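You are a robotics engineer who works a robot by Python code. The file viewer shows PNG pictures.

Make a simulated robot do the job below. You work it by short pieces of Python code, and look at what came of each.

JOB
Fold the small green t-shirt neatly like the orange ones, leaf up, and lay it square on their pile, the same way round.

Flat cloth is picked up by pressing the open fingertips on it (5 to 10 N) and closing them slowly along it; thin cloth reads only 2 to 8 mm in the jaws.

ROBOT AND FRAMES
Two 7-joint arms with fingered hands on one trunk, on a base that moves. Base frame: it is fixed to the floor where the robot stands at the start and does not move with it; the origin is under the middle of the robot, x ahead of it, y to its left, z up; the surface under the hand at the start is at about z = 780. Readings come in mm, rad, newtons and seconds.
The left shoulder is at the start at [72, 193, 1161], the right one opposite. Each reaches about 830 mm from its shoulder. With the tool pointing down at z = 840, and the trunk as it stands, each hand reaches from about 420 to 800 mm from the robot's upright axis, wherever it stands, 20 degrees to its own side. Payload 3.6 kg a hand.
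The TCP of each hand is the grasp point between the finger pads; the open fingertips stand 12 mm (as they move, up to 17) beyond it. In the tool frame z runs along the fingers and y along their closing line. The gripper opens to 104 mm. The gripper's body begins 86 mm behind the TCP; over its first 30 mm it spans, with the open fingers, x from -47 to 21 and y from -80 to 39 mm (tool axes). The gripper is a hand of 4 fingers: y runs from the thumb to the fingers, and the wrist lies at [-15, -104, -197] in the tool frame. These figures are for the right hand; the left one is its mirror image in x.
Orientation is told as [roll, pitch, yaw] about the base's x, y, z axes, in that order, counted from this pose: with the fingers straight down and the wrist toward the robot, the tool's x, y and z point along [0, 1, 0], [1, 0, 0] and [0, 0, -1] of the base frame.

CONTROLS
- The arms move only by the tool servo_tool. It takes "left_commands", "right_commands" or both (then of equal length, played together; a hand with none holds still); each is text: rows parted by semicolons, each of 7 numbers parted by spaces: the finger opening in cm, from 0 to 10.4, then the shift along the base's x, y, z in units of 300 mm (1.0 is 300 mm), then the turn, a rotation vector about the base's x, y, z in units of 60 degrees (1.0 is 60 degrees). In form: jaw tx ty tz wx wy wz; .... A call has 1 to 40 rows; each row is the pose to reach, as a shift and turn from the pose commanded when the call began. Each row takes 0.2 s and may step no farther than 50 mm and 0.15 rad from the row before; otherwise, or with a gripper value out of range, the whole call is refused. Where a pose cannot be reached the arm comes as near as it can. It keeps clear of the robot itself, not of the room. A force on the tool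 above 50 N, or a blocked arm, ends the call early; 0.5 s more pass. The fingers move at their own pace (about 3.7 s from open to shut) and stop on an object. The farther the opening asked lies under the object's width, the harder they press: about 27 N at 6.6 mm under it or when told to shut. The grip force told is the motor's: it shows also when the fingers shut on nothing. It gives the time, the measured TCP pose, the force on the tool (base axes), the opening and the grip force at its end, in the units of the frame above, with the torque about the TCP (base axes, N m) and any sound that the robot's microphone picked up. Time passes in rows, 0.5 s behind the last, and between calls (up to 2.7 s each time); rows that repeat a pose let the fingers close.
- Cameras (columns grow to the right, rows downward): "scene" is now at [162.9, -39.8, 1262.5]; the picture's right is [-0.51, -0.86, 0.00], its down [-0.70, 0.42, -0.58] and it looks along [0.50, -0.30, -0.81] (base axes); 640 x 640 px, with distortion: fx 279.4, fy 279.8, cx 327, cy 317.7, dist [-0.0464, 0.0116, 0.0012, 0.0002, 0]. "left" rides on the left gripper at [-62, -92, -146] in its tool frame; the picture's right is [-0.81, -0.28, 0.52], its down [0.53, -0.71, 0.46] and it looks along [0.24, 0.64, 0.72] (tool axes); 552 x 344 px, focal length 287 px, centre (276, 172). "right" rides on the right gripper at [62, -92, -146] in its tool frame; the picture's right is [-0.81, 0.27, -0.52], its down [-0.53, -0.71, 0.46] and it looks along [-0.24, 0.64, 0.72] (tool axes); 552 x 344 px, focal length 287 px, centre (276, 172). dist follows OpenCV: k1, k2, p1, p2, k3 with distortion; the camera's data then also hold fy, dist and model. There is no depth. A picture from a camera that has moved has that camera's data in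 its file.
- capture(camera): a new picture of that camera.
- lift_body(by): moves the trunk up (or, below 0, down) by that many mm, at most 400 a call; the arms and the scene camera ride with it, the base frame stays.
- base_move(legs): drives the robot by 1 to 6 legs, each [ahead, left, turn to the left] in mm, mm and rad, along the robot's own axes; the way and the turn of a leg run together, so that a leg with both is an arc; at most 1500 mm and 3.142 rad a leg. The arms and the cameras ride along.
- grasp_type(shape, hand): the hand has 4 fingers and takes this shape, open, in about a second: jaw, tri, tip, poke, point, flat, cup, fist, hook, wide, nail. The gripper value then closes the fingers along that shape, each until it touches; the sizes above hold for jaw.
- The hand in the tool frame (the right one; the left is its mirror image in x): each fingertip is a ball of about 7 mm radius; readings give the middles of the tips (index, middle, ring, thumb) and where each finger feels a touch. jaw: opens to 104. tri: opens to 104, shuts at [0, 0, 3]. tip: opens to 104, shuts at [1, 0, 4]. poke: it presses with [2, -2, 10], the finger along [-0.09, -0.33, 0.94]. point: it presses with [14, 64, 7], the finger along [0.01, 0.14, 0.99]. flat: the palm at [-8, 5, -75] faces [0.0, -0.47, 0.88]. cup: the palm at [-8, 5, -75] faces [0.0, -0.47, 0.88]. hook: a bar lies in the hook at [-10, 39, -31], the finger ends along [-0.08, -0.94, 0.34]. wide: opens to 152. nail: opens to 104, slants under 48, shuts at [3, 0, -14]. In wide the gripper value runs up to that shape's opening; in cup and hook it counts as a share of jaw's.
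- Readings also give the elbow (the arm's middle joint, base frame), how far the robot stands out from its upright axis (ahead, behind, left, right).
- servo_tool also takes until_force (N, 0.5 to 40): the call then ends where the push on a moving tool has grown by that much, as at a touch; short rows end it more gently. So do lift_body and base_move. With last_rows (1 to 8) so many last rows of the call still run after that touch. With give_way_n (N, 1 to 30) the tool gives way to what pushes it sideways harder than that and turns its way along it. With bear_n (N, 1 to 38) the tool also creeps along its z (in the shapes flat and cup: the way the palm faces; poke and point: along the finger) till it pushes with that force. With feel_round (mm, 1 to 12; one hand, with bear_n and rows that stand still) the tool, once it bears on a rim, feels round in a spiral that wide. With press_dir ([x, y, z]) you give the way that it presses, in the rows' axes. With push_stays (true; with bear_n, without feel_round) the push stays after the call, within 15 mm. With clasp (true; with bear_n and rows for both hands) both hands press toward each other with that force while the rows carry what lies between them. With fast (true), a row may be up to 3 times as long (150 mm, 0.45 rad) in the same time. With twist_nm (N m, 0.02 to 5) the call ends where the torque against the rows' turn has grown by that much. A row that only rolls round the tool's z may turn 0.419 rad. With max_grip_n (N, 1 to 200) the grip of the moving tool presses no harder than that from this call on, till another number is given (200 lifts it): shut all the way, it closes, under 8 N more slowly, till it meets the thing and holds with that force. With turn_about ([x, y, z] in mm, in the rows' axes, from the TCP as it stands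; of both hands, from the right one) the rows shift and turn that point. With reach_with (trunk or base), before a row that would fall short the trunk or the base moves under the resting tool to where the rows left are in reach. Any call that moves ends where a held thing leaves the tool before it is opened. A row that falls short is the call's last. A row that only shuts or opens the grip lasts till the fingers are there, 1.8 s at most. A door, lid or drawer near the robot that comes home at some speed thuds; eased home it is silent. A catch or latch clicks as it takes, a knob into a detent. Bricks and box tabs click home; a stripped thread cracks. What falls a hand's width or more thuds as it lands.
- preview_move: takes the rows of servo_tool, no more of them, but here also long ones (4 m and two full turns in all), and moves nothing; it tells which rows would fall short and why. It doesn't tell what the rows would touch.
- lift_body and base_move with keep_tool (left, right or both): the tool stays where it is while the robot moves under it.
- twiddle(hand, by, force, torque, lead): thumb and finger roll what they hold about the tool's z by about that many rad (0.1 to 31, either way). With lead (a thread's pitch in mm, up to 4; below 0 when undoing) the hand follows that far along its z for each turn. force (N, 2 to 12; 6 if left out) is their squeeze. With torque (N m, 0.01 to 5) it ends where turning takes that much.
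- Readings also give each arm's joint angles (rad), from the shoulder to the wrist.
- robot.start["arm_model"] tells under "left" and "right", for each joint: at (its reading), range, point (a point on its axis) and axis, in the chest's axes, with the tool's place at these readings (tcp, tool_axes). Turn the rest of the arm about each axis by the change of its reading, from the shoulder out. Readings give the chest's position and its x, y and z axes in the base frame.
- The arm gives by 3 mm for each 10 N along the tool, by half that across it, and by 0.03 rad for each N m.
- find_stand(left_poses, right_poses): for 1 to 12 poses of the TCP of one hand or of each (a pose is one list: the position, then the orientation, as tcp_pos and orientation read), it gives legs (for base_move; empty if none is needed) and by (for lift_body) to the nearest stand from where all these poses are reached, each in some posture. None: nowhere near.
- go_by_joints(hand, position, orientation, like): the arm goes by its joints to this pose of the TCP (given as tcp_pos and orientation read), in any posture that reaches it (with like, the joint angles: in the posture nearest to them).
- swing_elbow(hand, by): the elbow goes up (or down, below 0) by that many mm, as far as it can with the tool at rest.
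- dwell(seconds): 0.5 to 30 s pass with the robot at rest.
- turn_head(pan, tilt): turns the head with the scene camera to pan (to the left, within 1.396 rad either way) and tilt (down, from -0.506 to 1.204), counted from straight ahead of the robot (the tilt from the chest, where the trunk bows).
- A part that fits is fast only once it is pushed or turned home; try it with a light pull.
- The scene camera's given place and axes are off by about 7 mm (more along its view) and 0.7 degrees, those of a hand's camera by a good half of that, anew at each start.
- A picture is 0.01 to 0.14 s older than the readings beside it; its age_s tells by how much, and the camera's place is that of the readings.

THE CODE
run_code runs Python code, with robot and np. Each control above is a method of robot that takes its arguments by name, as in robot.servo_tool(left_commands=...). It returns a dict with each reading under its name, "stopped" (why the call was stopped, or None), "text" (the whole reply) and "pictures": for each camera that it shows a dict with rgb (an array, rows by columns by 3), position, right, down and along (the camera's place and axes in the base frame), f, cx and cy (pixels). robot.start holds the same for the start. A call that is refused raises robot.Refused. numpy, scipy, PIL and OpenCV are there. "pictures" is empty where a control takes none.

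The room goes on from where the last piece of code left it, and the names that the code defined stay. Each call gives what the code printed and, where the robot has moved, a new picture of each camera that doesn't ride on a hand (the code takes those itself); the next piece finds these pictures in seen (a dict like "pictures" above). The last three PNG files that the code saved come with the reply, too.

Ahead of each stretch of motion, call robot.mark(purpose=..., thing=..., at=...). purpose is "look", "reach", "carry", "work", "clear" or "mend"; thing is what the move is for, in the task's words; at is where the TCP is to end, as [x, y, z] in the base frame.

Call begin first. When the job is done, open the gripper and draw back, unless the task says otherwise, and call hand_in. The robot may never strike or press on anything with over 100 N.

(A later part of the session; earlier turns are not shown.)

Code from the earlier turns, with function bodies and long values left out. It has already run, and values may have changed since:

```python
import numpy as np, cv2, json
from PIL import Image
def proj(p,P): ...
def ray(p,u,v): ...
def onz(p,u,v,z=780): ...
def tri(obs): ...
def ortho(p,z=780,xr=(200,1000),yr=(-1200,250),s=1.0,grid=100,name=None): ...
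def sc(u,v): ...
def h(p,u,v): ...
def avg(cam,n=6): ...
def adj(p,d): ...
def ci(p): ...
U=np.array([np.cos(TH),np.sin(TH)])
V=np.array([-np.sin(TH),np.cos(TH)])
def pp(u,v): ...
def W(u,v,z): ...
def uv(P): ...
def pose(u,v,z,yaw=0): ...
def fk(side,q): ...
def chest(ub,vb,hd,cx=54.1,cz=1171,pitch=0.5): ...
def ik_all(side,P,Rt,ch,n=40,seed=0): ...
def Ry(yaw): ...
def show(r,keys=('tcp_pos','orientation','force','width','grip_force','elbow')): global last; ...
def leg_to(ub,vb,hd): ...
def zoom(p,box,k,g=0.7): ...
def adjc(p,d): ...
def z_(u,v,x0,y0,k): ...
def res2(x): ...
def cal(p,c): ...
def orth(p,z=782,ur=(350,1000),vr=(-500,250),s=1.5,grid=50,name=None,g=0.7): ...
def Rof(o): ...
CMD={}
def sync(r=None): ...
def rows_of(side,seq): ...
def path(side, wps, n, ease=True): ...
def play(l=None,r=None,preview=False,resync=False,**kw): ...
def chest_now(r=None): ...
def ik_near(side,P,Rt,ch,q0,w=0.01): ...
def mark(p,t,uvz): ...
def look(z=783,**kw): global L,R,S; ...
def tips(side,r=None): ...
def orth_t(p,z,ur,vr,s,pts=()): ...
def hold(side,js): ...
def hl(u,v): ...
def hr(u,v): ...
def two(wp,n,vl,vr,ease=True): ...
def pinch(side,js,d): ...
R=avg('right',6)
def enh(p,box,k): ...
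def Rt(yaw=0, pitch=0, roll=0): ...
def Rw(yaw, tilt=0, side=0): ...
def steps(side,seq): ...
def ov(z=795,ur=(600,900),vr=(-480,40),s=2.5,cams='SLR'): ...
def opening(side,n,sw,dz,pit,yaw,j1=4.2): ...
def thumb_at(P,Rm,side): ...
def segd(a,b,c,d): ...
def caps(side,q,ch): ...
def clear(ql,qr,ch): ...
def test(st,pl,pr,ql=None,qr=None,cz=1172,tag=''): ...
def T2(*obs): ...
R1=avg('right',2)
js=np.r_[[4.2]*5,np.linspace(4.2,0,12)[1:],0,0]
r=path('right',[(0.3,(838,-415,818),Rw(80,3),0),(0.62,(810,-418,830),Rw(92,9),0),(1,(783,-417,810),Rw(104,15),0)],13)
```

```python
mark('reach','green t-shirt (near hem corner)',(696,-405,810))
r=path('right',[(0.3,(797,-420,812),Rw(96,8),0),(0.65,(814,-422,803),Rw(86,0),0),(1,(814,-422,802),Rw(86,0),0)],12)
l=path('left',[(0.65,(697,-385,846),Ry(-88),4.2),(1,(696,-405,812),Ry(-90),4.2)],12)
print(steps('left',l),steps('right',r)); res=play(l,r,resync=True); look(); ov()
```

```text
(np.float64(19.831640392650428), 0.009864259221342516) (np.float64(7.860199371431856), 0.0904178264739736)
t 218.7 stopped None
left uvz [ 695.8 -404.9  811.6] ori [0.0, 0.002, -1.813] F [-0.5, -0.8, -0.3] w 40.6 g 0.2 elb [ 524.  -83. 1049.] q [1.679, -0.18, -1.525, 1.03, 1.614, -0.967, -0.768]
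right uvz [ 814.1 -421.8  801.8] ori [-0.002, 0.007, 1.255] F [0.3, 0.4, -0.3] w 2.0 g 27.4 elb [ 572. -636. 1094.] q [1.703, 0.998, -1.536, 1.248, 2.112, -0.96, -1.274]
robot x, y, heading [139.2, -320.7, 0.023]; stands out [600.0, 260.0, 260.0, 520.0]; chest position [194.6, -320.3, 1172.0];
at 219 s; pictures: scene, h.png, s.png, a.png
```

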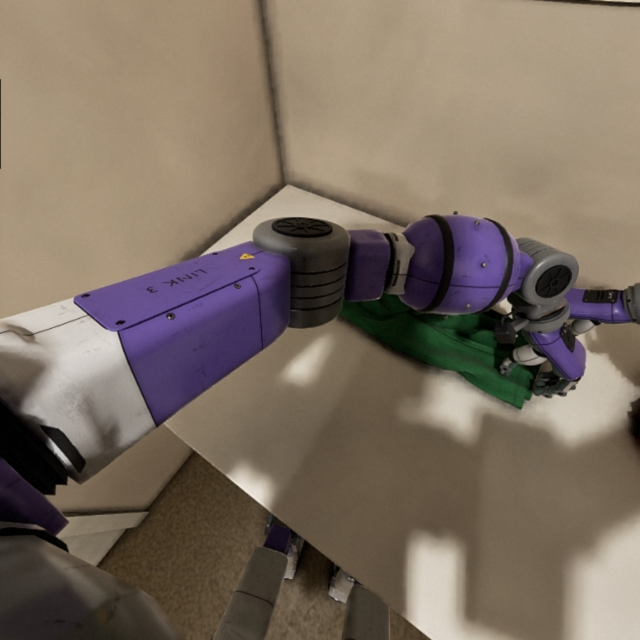

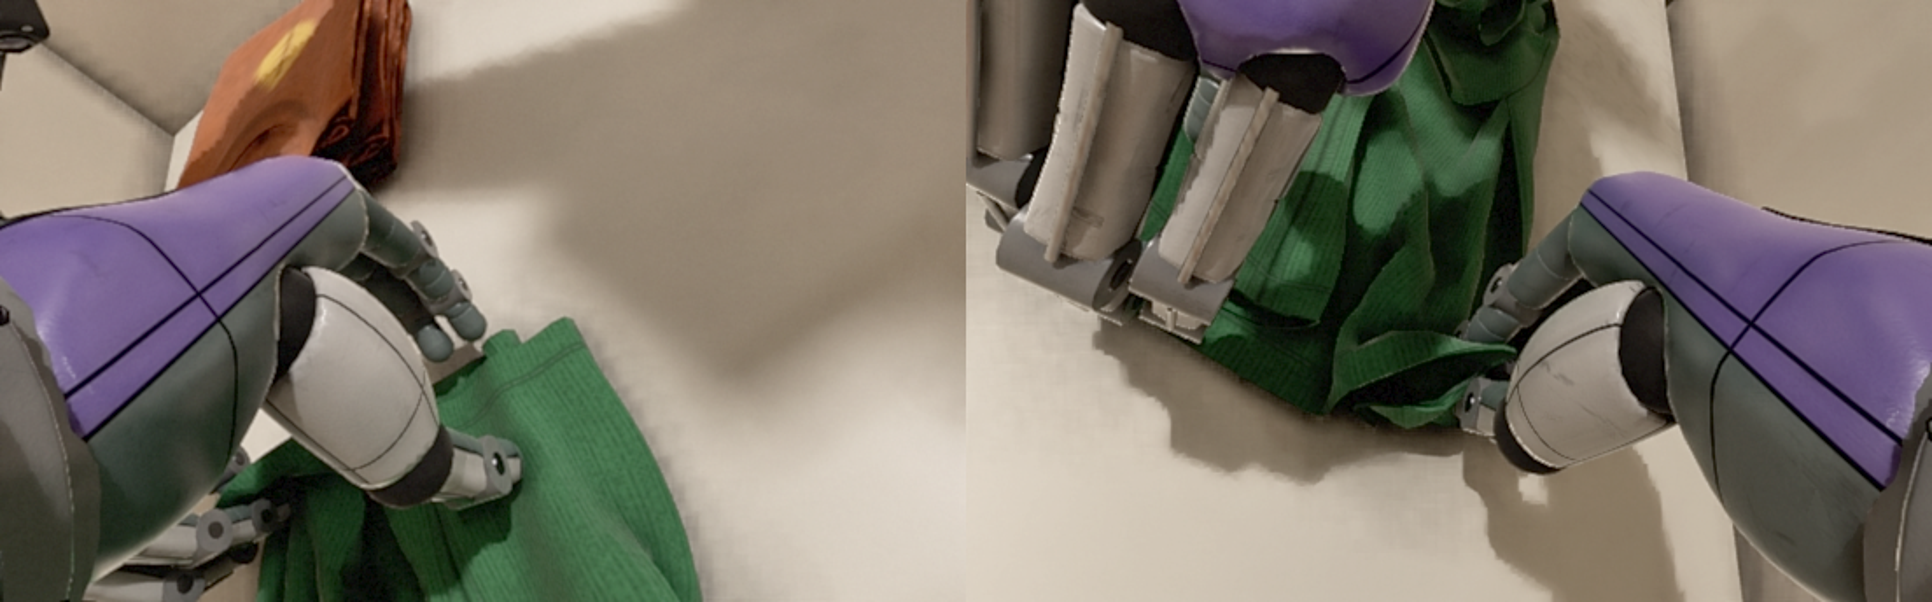

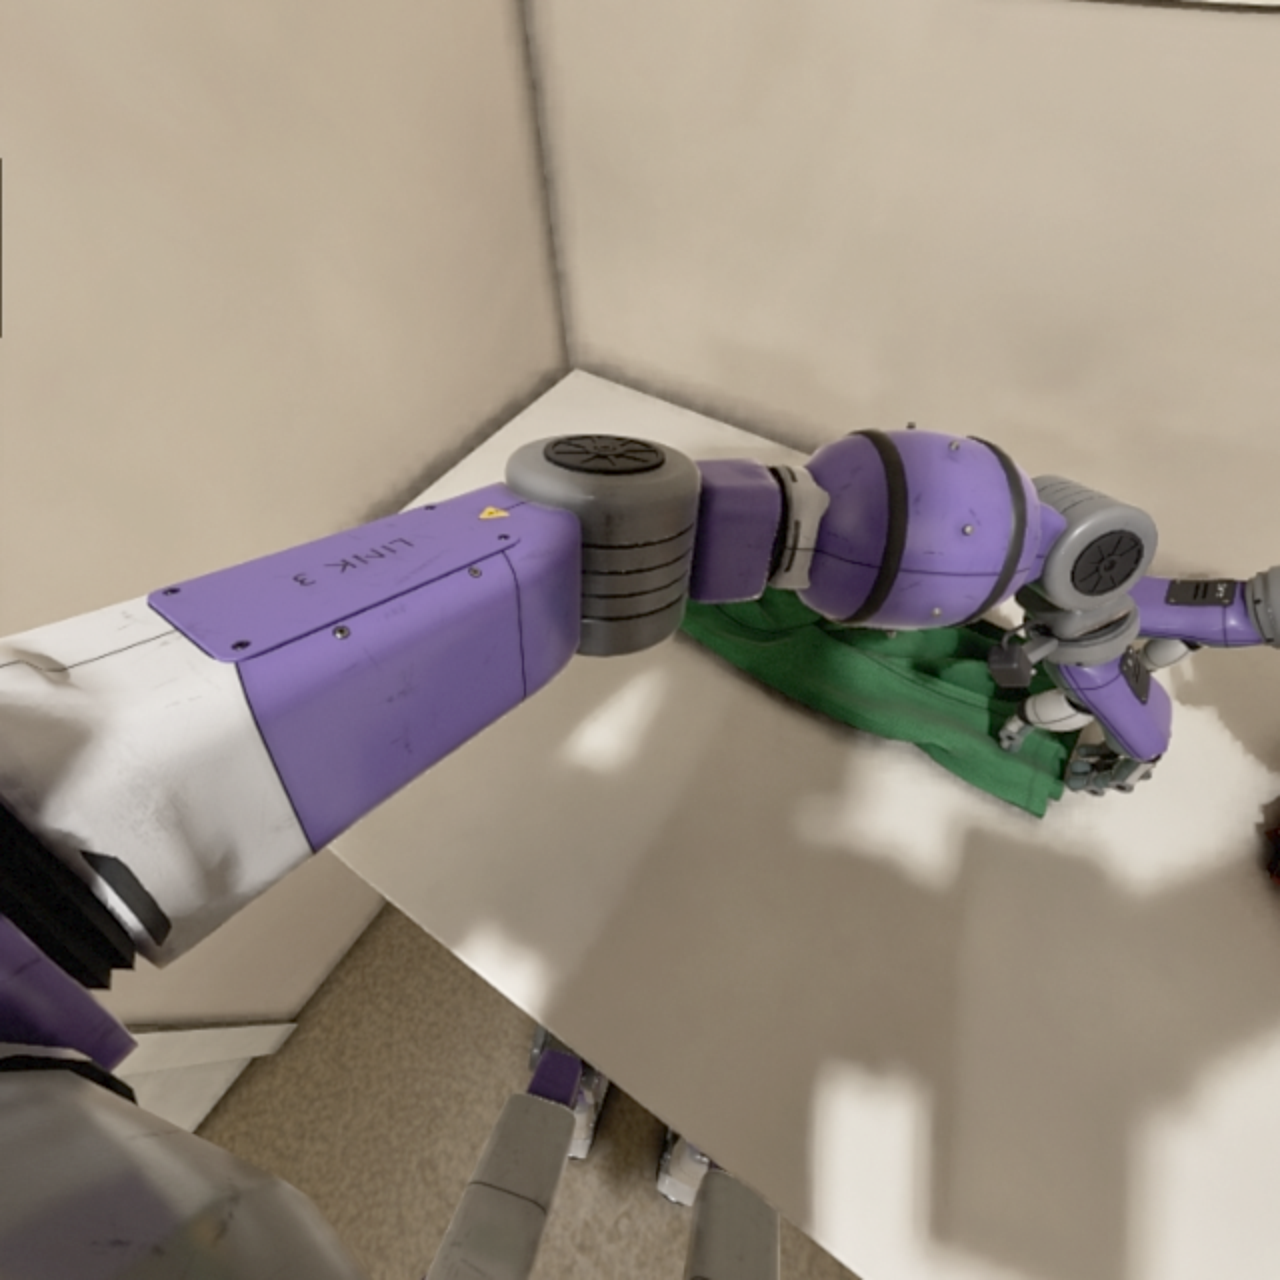

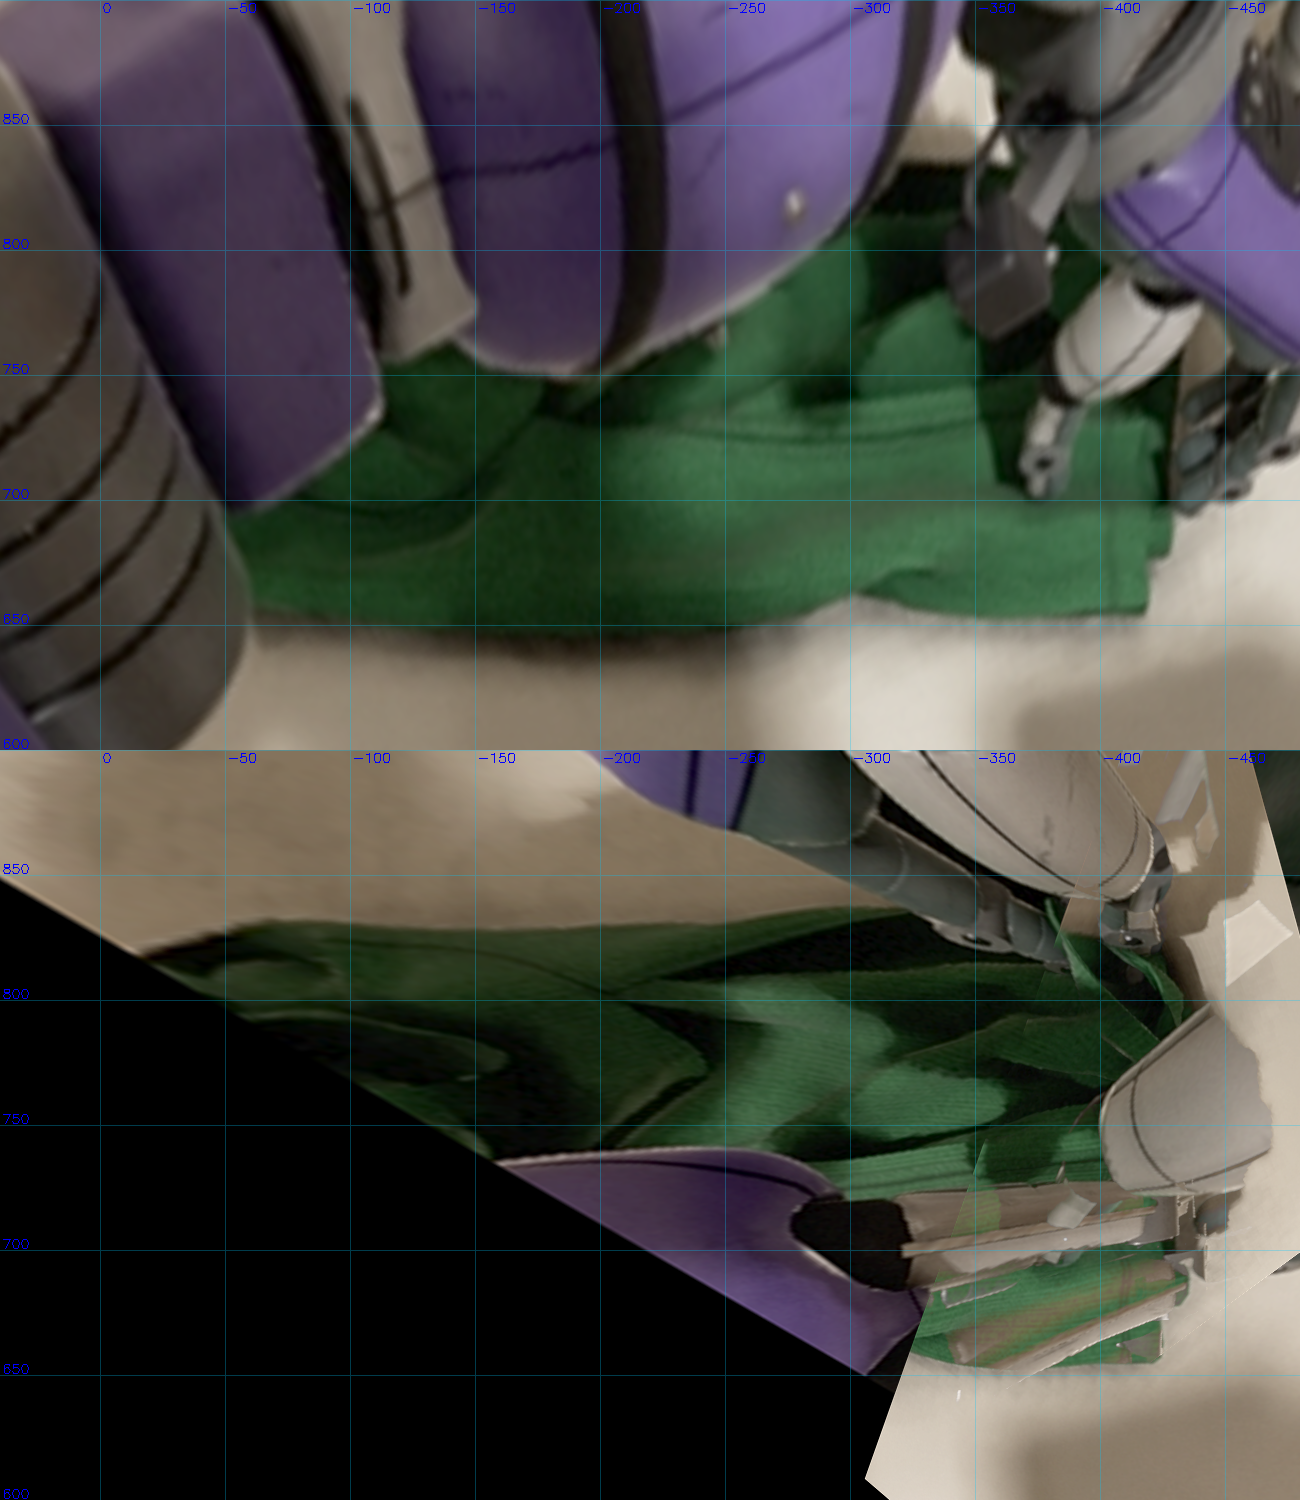

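```python
mark('work','green t-shirt (pinch near hem corner)',(696,-388,795))
l=path('left',[(1,(696,-399,803),Rt(-90,-3),4.2)],3,ease=False)
p,Rm,_=l[-1]; js=np.r_[[4.2]*4,np.linspace(4.2,0,12)[1:],0,0]
d=-Rm[:,1]*11; d[2]=0
l+= [(p+d*(1-j/4.2),Rm,float(j)) for j in js]
res=play(l,None,bear_n=7,resync=True); look()
```

```text
t 223.8 stopped None
left uvz [ 696.5 -389.   793.5] ori [0.0, 0.045, -1.812] F [0.4, -2.1, 6.8] w 6.4 g 26.9 elb [ 522.  -80. 1043.] q [1.662, -0.169, -1.541, 1.016, 1.587, -0.979, -0.778]
right uvz [ 813.9 -421.7  802. ] ori [-0.002, 0.007, 1.255] F [0.3, 0.3, -0.5] w 2.0 g 27.3 elb [ 572. -636. 1094.] q [1.703, 0.998, -1.536, 1.248, 2.112, -0.96, -1.274]
robot x, y, heading [139.2, -320.7, 0.023]; stands out [600.0, 260.0, 260.0, 520.0]; chest position [194.3, -320.1, 1172.0];
at 224 s; pictures: scene, h.png, s.png
```

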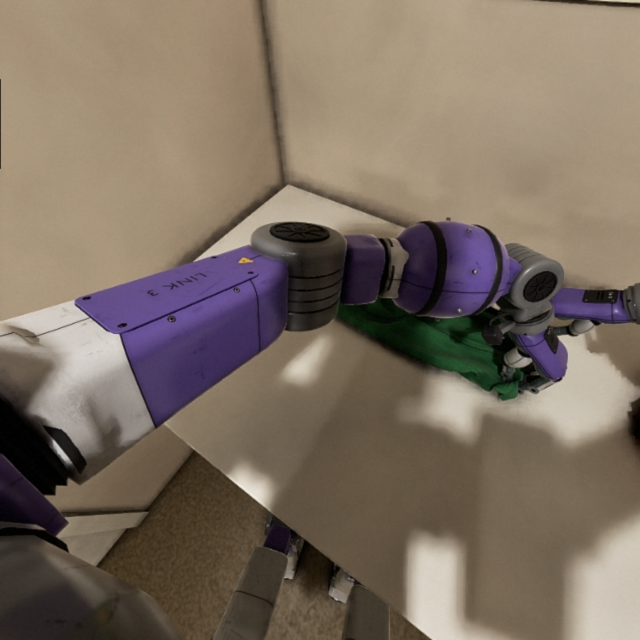

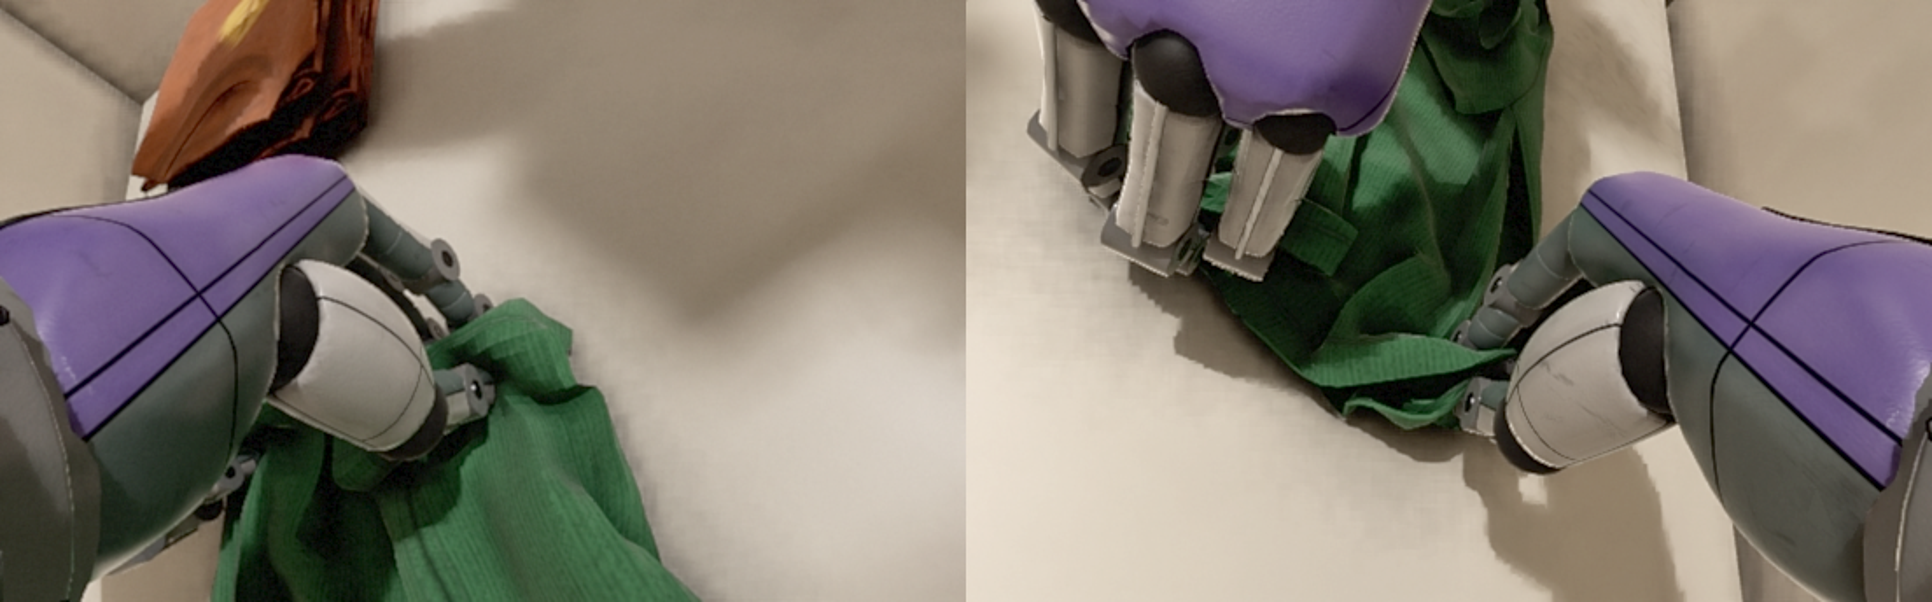

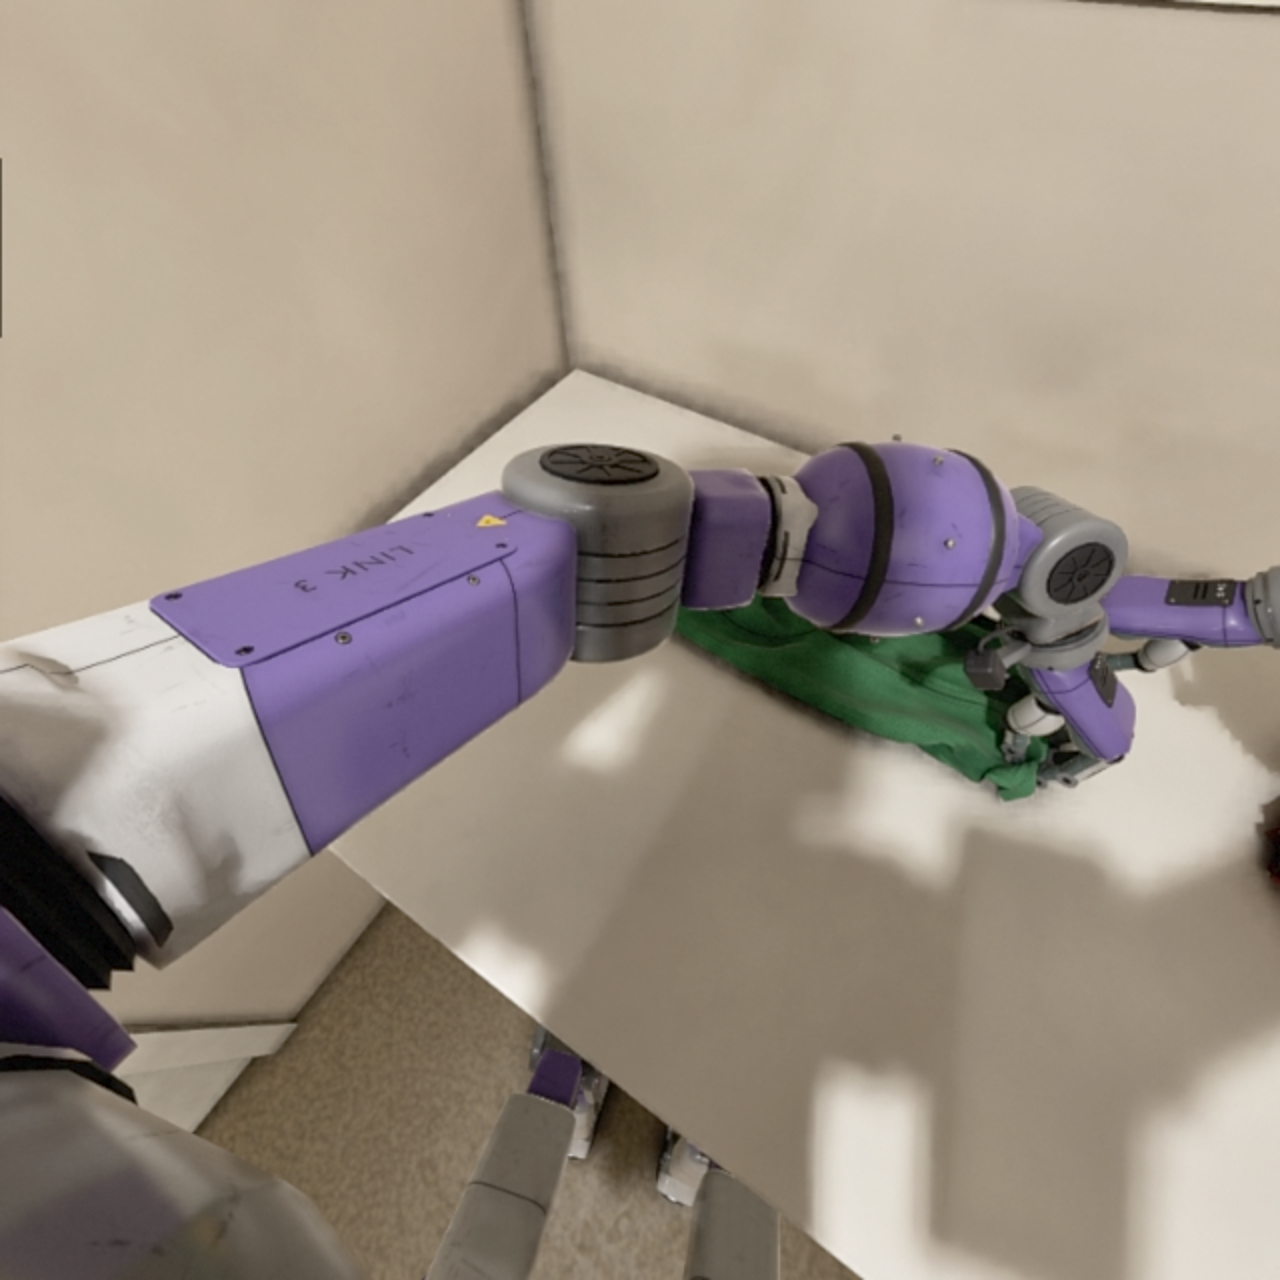

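```python
mark('work','green t-shirt (fold the hem up to the collar)',(695,-84,822))
l=path('left',[(0.4,(696,-338,860),Rt(-90,-2),0),(0.85,(696,-240,932),Ry(-92),0),(1,(696,-206,924),Ry(-93),0)],15)
r=path('right',[(0.4,(813,-366,868),Ry(86),0),(0.85,(812,-262,940),Ry(84),0),(1,(812,-226,933),Ry(84),0)],15)
print(steps('left',l),steps('right',r)); play(l,r,preview=True)
res=play(l,r,resync=True); look(); ov(cams='S')
```

```text
(np.float64(26.63060787326814), 0.011669029329528704) (np.float64(27.502872982420214), 0.00972682600338606)
every row is in reach
left fingertips at the last pose, as now bent (base frame): [[613.0, -372.0, 918.0], [633.0, -379.0, 918.0], [650.0, -380.0, 921.0], [626.0, -364.0, 921.0]]
right fingertips at the last pose, as now bent (base frame): [[732.0, -406.0, 929.0], [747.0, -411.0, 930.0], [761.0, -420.0, 932.0], [739.0, -413.0, 934.0]]
t 227.4 stopped None
left uvz [ 695.7 -204.7  920.6] ori [0.003, 0.005, -1.871] F [0.1, -0.6, -0.2] w 4.6 g 26.8 elb [ 495.   83. 1092.] q [1.813, 0.36, -1.33, 1.461, 1.796, -1.258, -0.883]
right uvz [ 812.4 -226.5  932.8] ori [0.005, -0.004, 1.223] F [0.2, 0.0, -0.4] w 2.0 g 26.4 elb [ 628. -550. 1150.] q [2.025, 0.696, -1.602, 1.388, 1.923, -0.955, -0.641]
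robot x, y, heading [139.2, -320.7, 0.023]; stands out [640.0, 260.0, 350.0, 440.0]; chest position [194.6, -320.2, 1171.8];
at 228 s; pictures: scene, h.png, s.png, a.png
```

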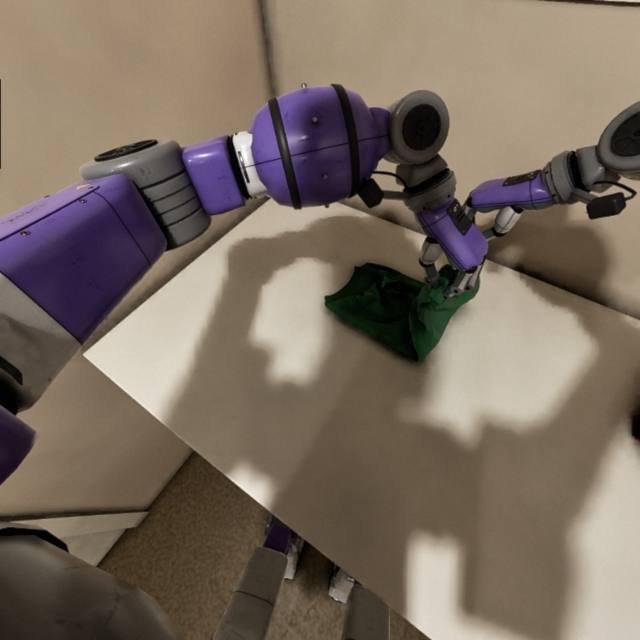

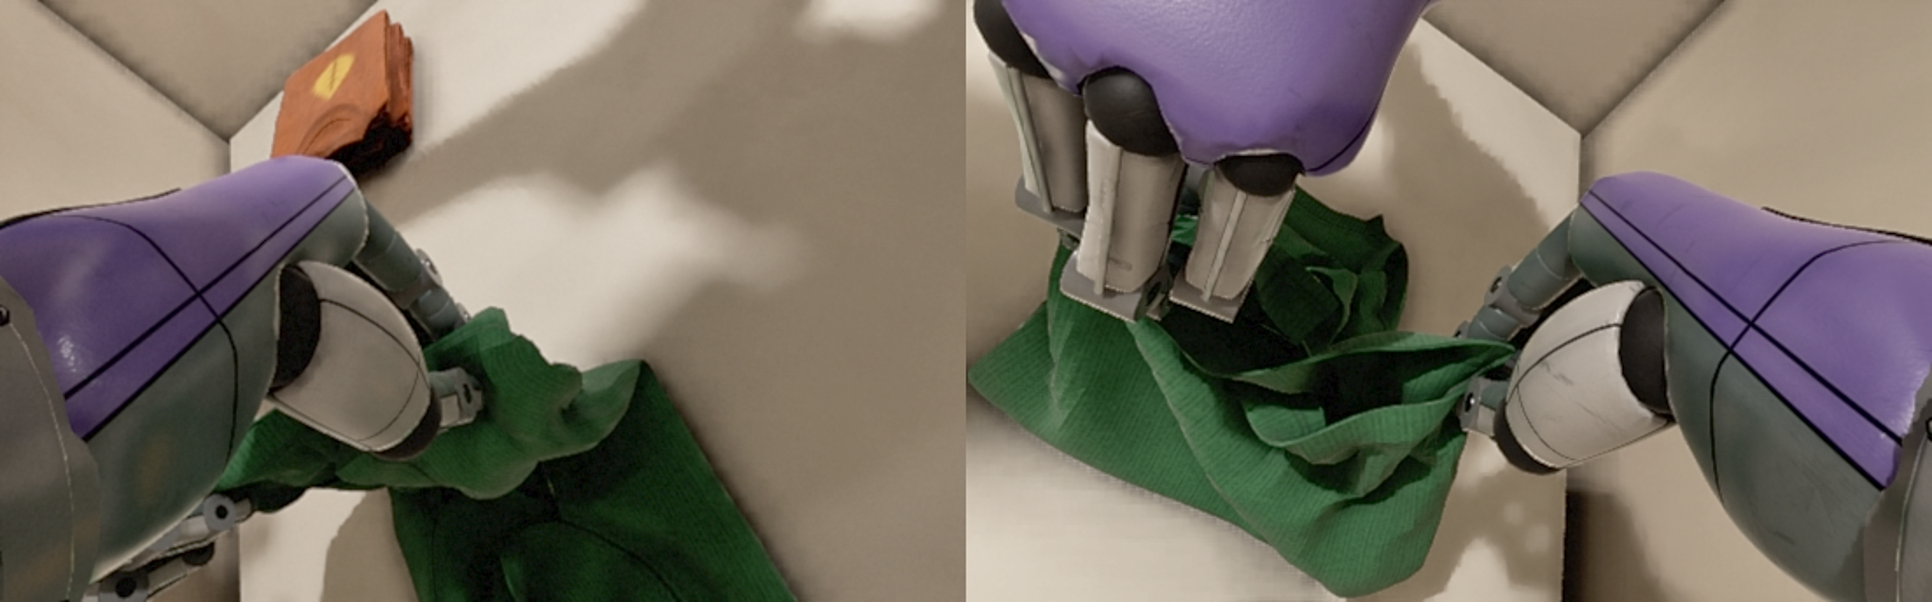

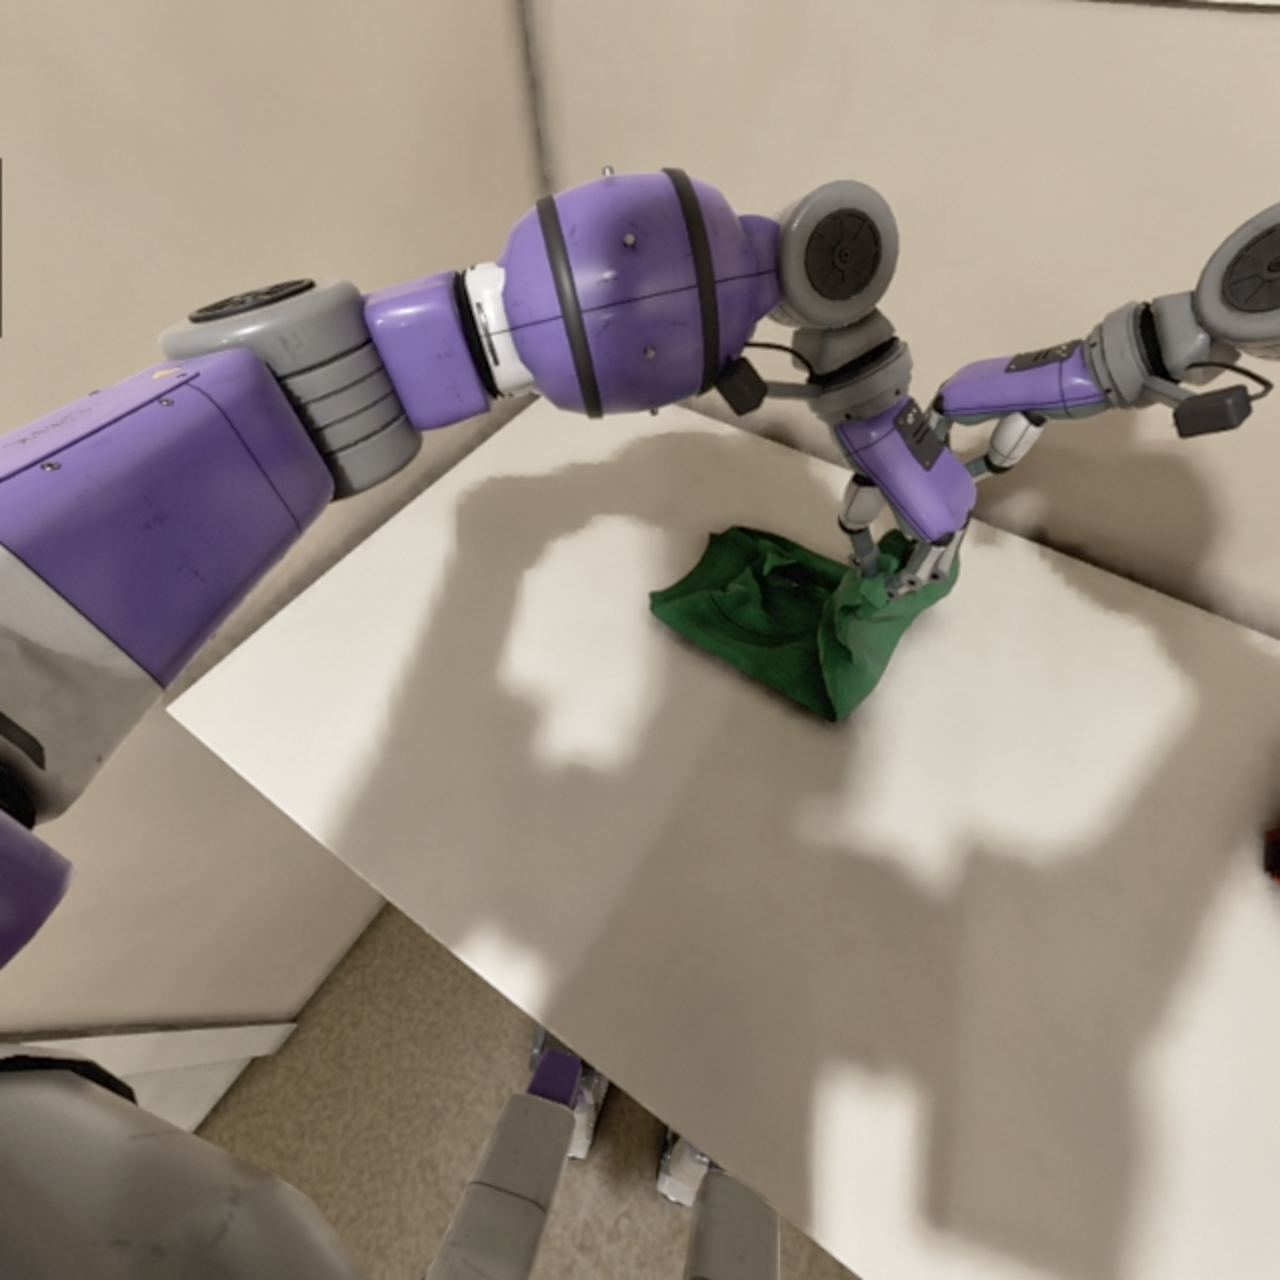

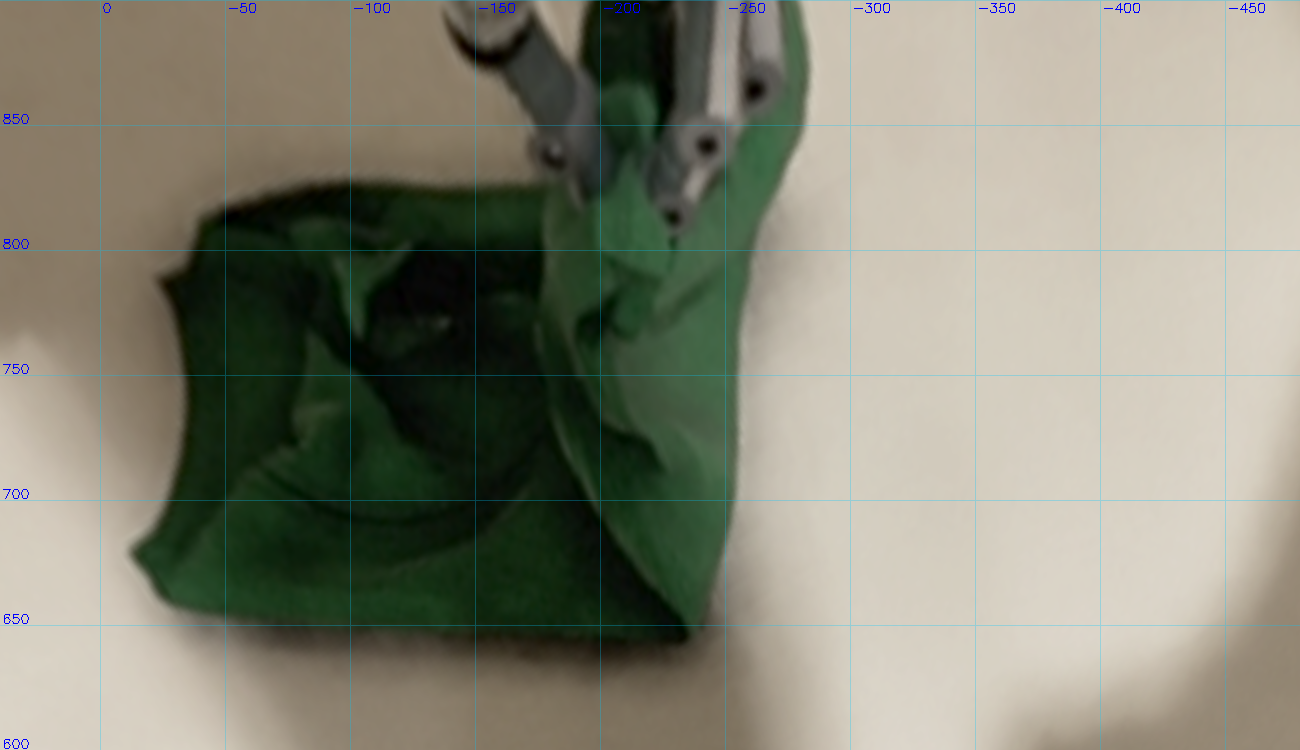

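```python
l=path('left',[(0.5,(694,-148,872),Ry(-94),0),(1,(692,-92,824),Ry(-95),0)],11)
r=path('right',[(0.5,(812,-160,880),Ry(84),0),(1,(812,-94,825),Ry(84),0)],11)
print(steps('left',l),steps('right',r))
res=play(l,r,resync=True); look(); ov(z=805,ur=(600,900),vr=(-320,40),s=3,cams='S')
```

```text
(np.float64(17.850492185272532), 0.00376509915951222) (np.float64(20.5352201666182), 0.0016018151339653795)
t 230.3 stopped None
left uvz [692.3 -91.9 824.1] ori [-0.004, -0.003, -1.895] F [-0.3, -0.7, 0.0] w 4.6 g 26.6 elb [ 452.  123. 1055.] q [1.653, 0.529, -1.347, 1.309, 1.848, -1.26, -1.286]
right uvz [812.4 -93.7 825.1] ori [-0.005, 0.0, 1.225] F [0.2, 0.2, -0.1] w 2.0 g 26.9 elb [ 635. -416. 1090.] q [1.834, 0.251, -1.628, 0.948, 1.85, -0.798, -0.689]
robot x, y, heading [139.2, -320.7, 0.023]; stands out [680.0, 260.0, 400.0, 310.0]; chest position [194.4, -320.2, 1173.1];
at 231 s; pictures: scene, h.png, s.png, a.png
```

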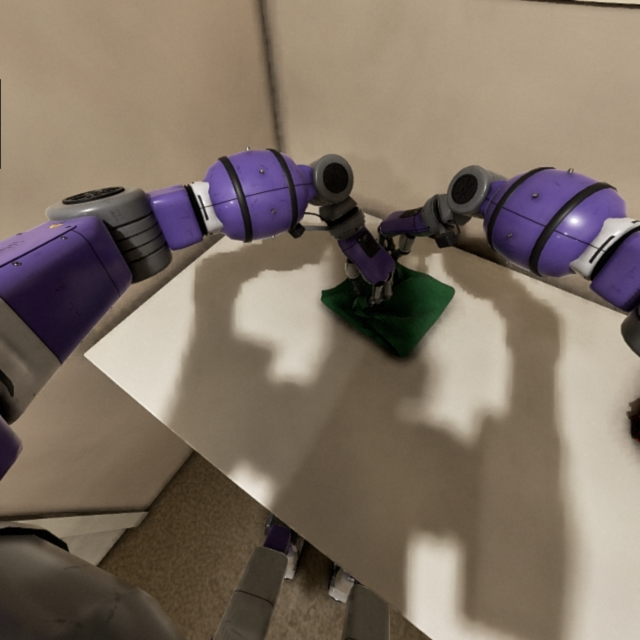

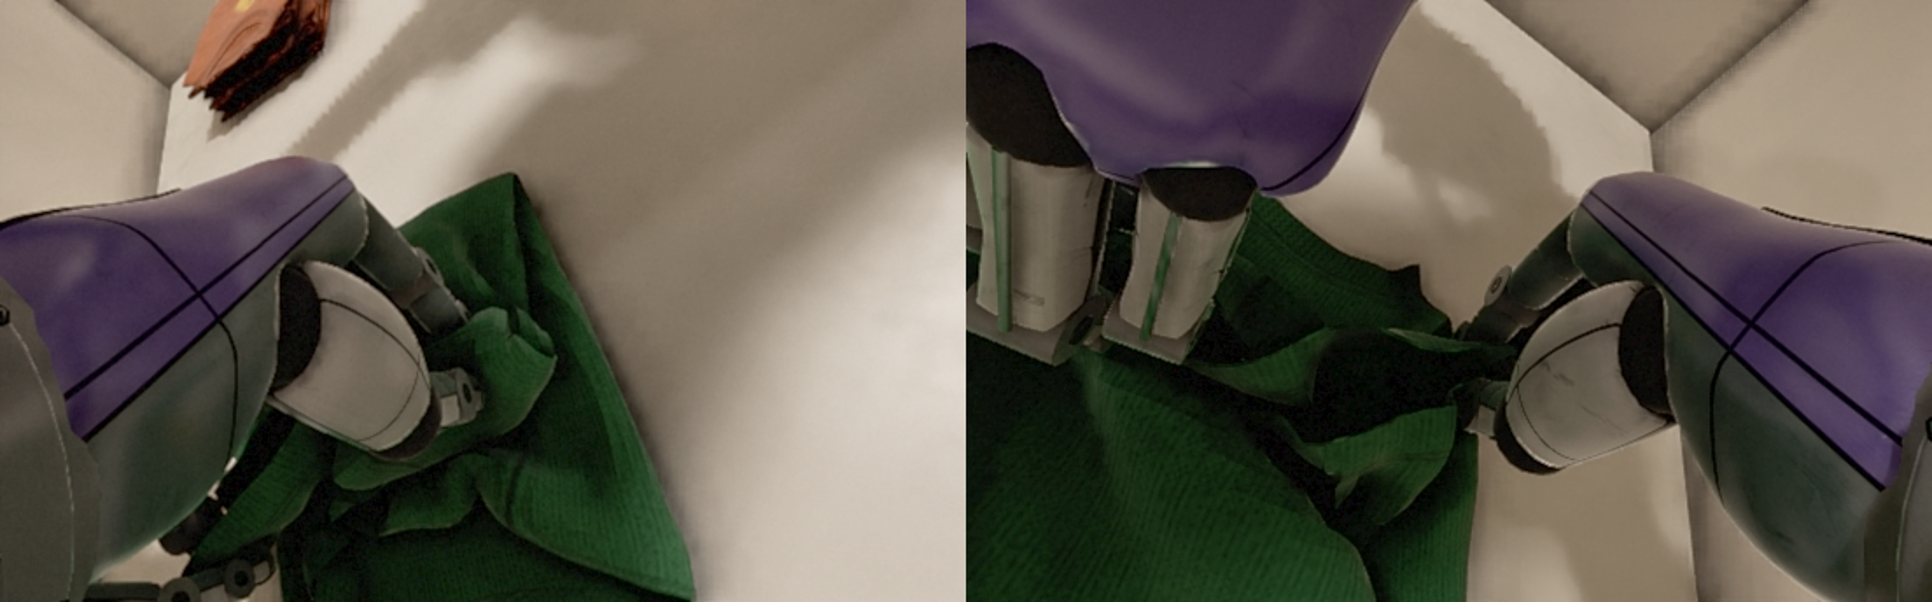

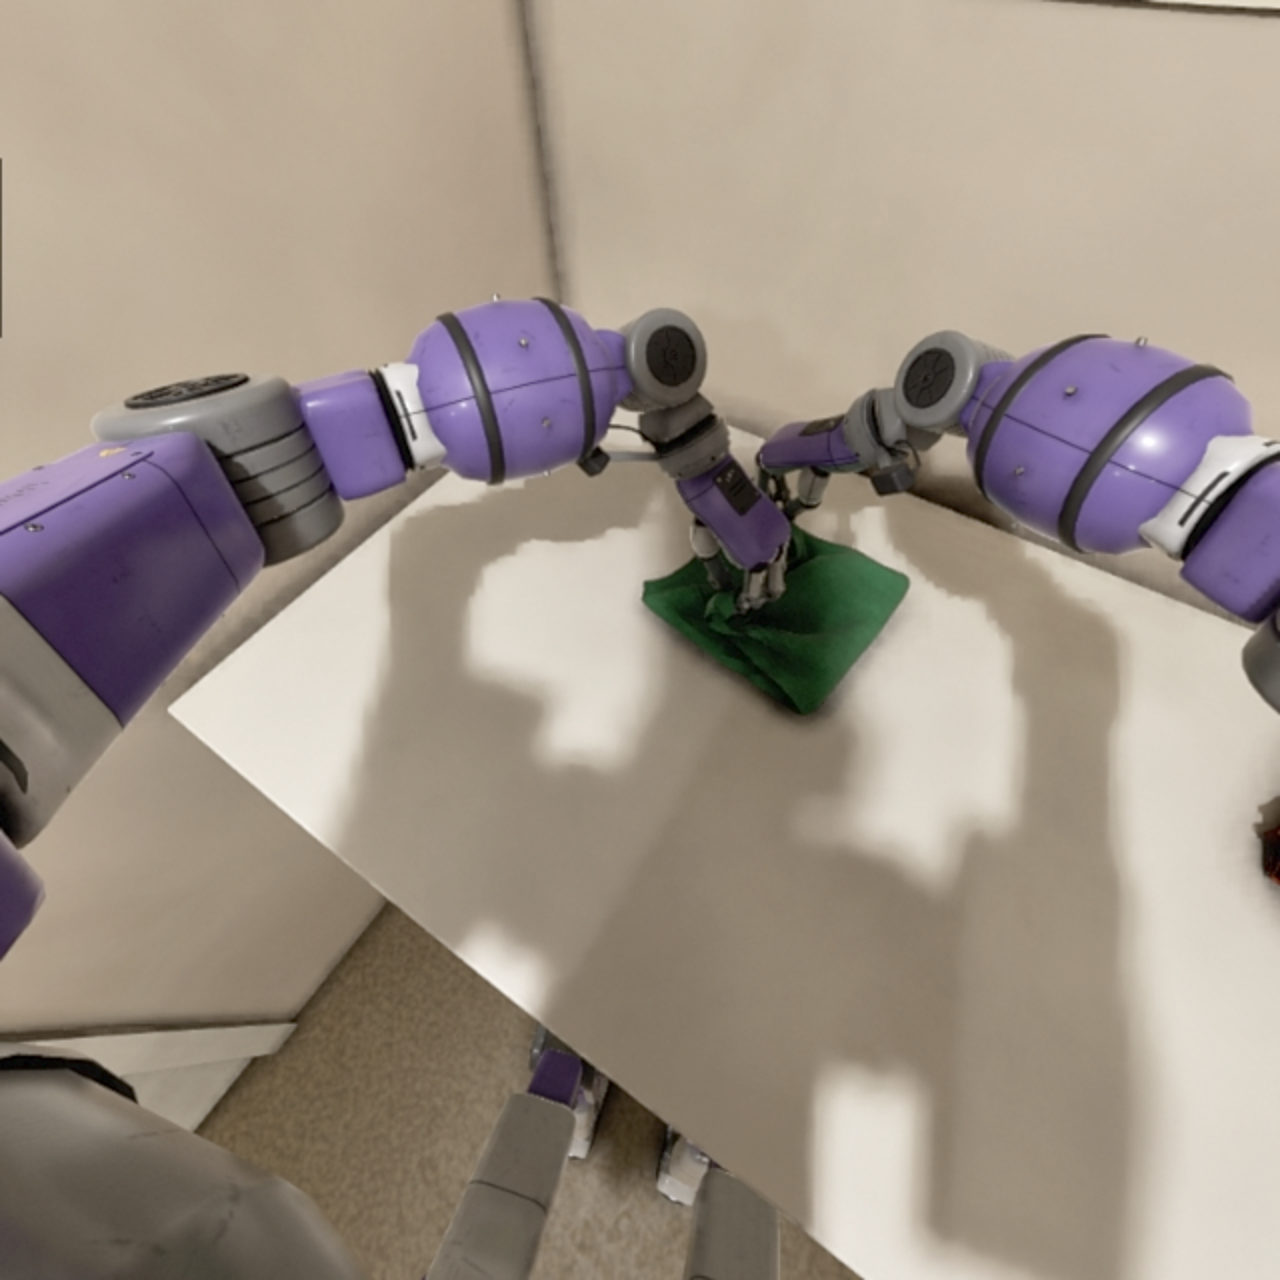

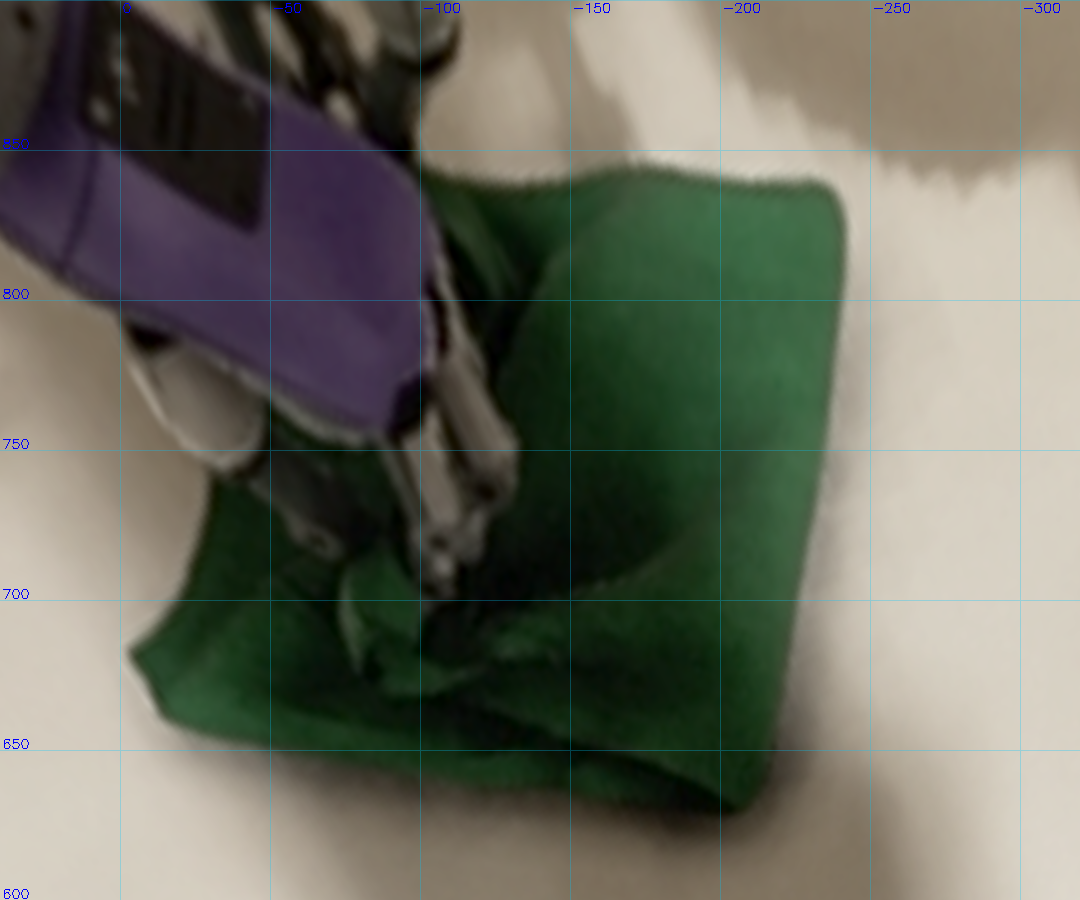

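```python
mark('clear','green t-shirt (let go of the hem)',(750,-40,850))
def sweep(side,dirv,yaw,pit,dz,sw,n=15,no=8,j1=4.2):
    p,Rm=CMD[side]; out=[]
    for k in range(1,n+1):
        f=min(1,k/no); g=max(0,(k-no+2)/(n-no+2)); 
        out.append((p+dirv*(j1*5*f+sw*g)+np.array([0,0,dz*f]),Rt(yaw,pit*f),0.5+(j1-0.5)*f))
    return out
dv=np.r_[np.cos(np.radians(84))*U+np.sin(np.radians(84))*V,0]
l=sweep('left',dv,-95,-9,-2,34); r=sweep('right',dv,84,9,-3,26)
print(steps('left',l),steps('right',r))
res=play(l,r,resync=True); look(); ov(z=805,ur=(600,900),vr=(-320,40),s=3,cams='S')
print(tips('left'),tips('right'))
```

```text
(np.float64(6.407656613115665), 0.023658455980843412) (np.float64(5.526626066508601), 0.020308467301449504)
t 234.0 stopped None
left uvz [697.9 -36.9 821.8] ori [-0.002, 0.161, -1.904] F [-0.5, -0.4, 0.2] w 41.2 g 0.1 elb [ 450.  132. 1069.] q [1.703, 0.562, -1.382, 1.288, 1.747, -1.321, -1.293]
right uvz [817.  -46.7 821.7] ori [0.004, -0.152, 1.227] F [0.2, 0.4, -0.2] w 40.3 g 0.0 elb [ 624. -385. 1066.] q [1.744, 0.145, -1.489, 0.775, 1.92, -0.75, -0.878]
robot x, y, heading [139.2, -320.7, 0.023]; stands out [700.0, 260.0, 410.0, 280.0]; chest position [194.4, -320.0, 1173.1]; 
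[[689.243 -63.317 813.359]
 [706.965 -64.974 813.012]
 [722.328 -67.302 818.098]
 [700.575  -8.306 824.032]] [[813.98  -19.    821.644]
 [831.091 -19.766 821.926]
 [847.67  -20.972 826.08 ]
 [813.988 -75.347 814.451]]
at 234 s; pictures: scene, h.png, s.png, a.png
```

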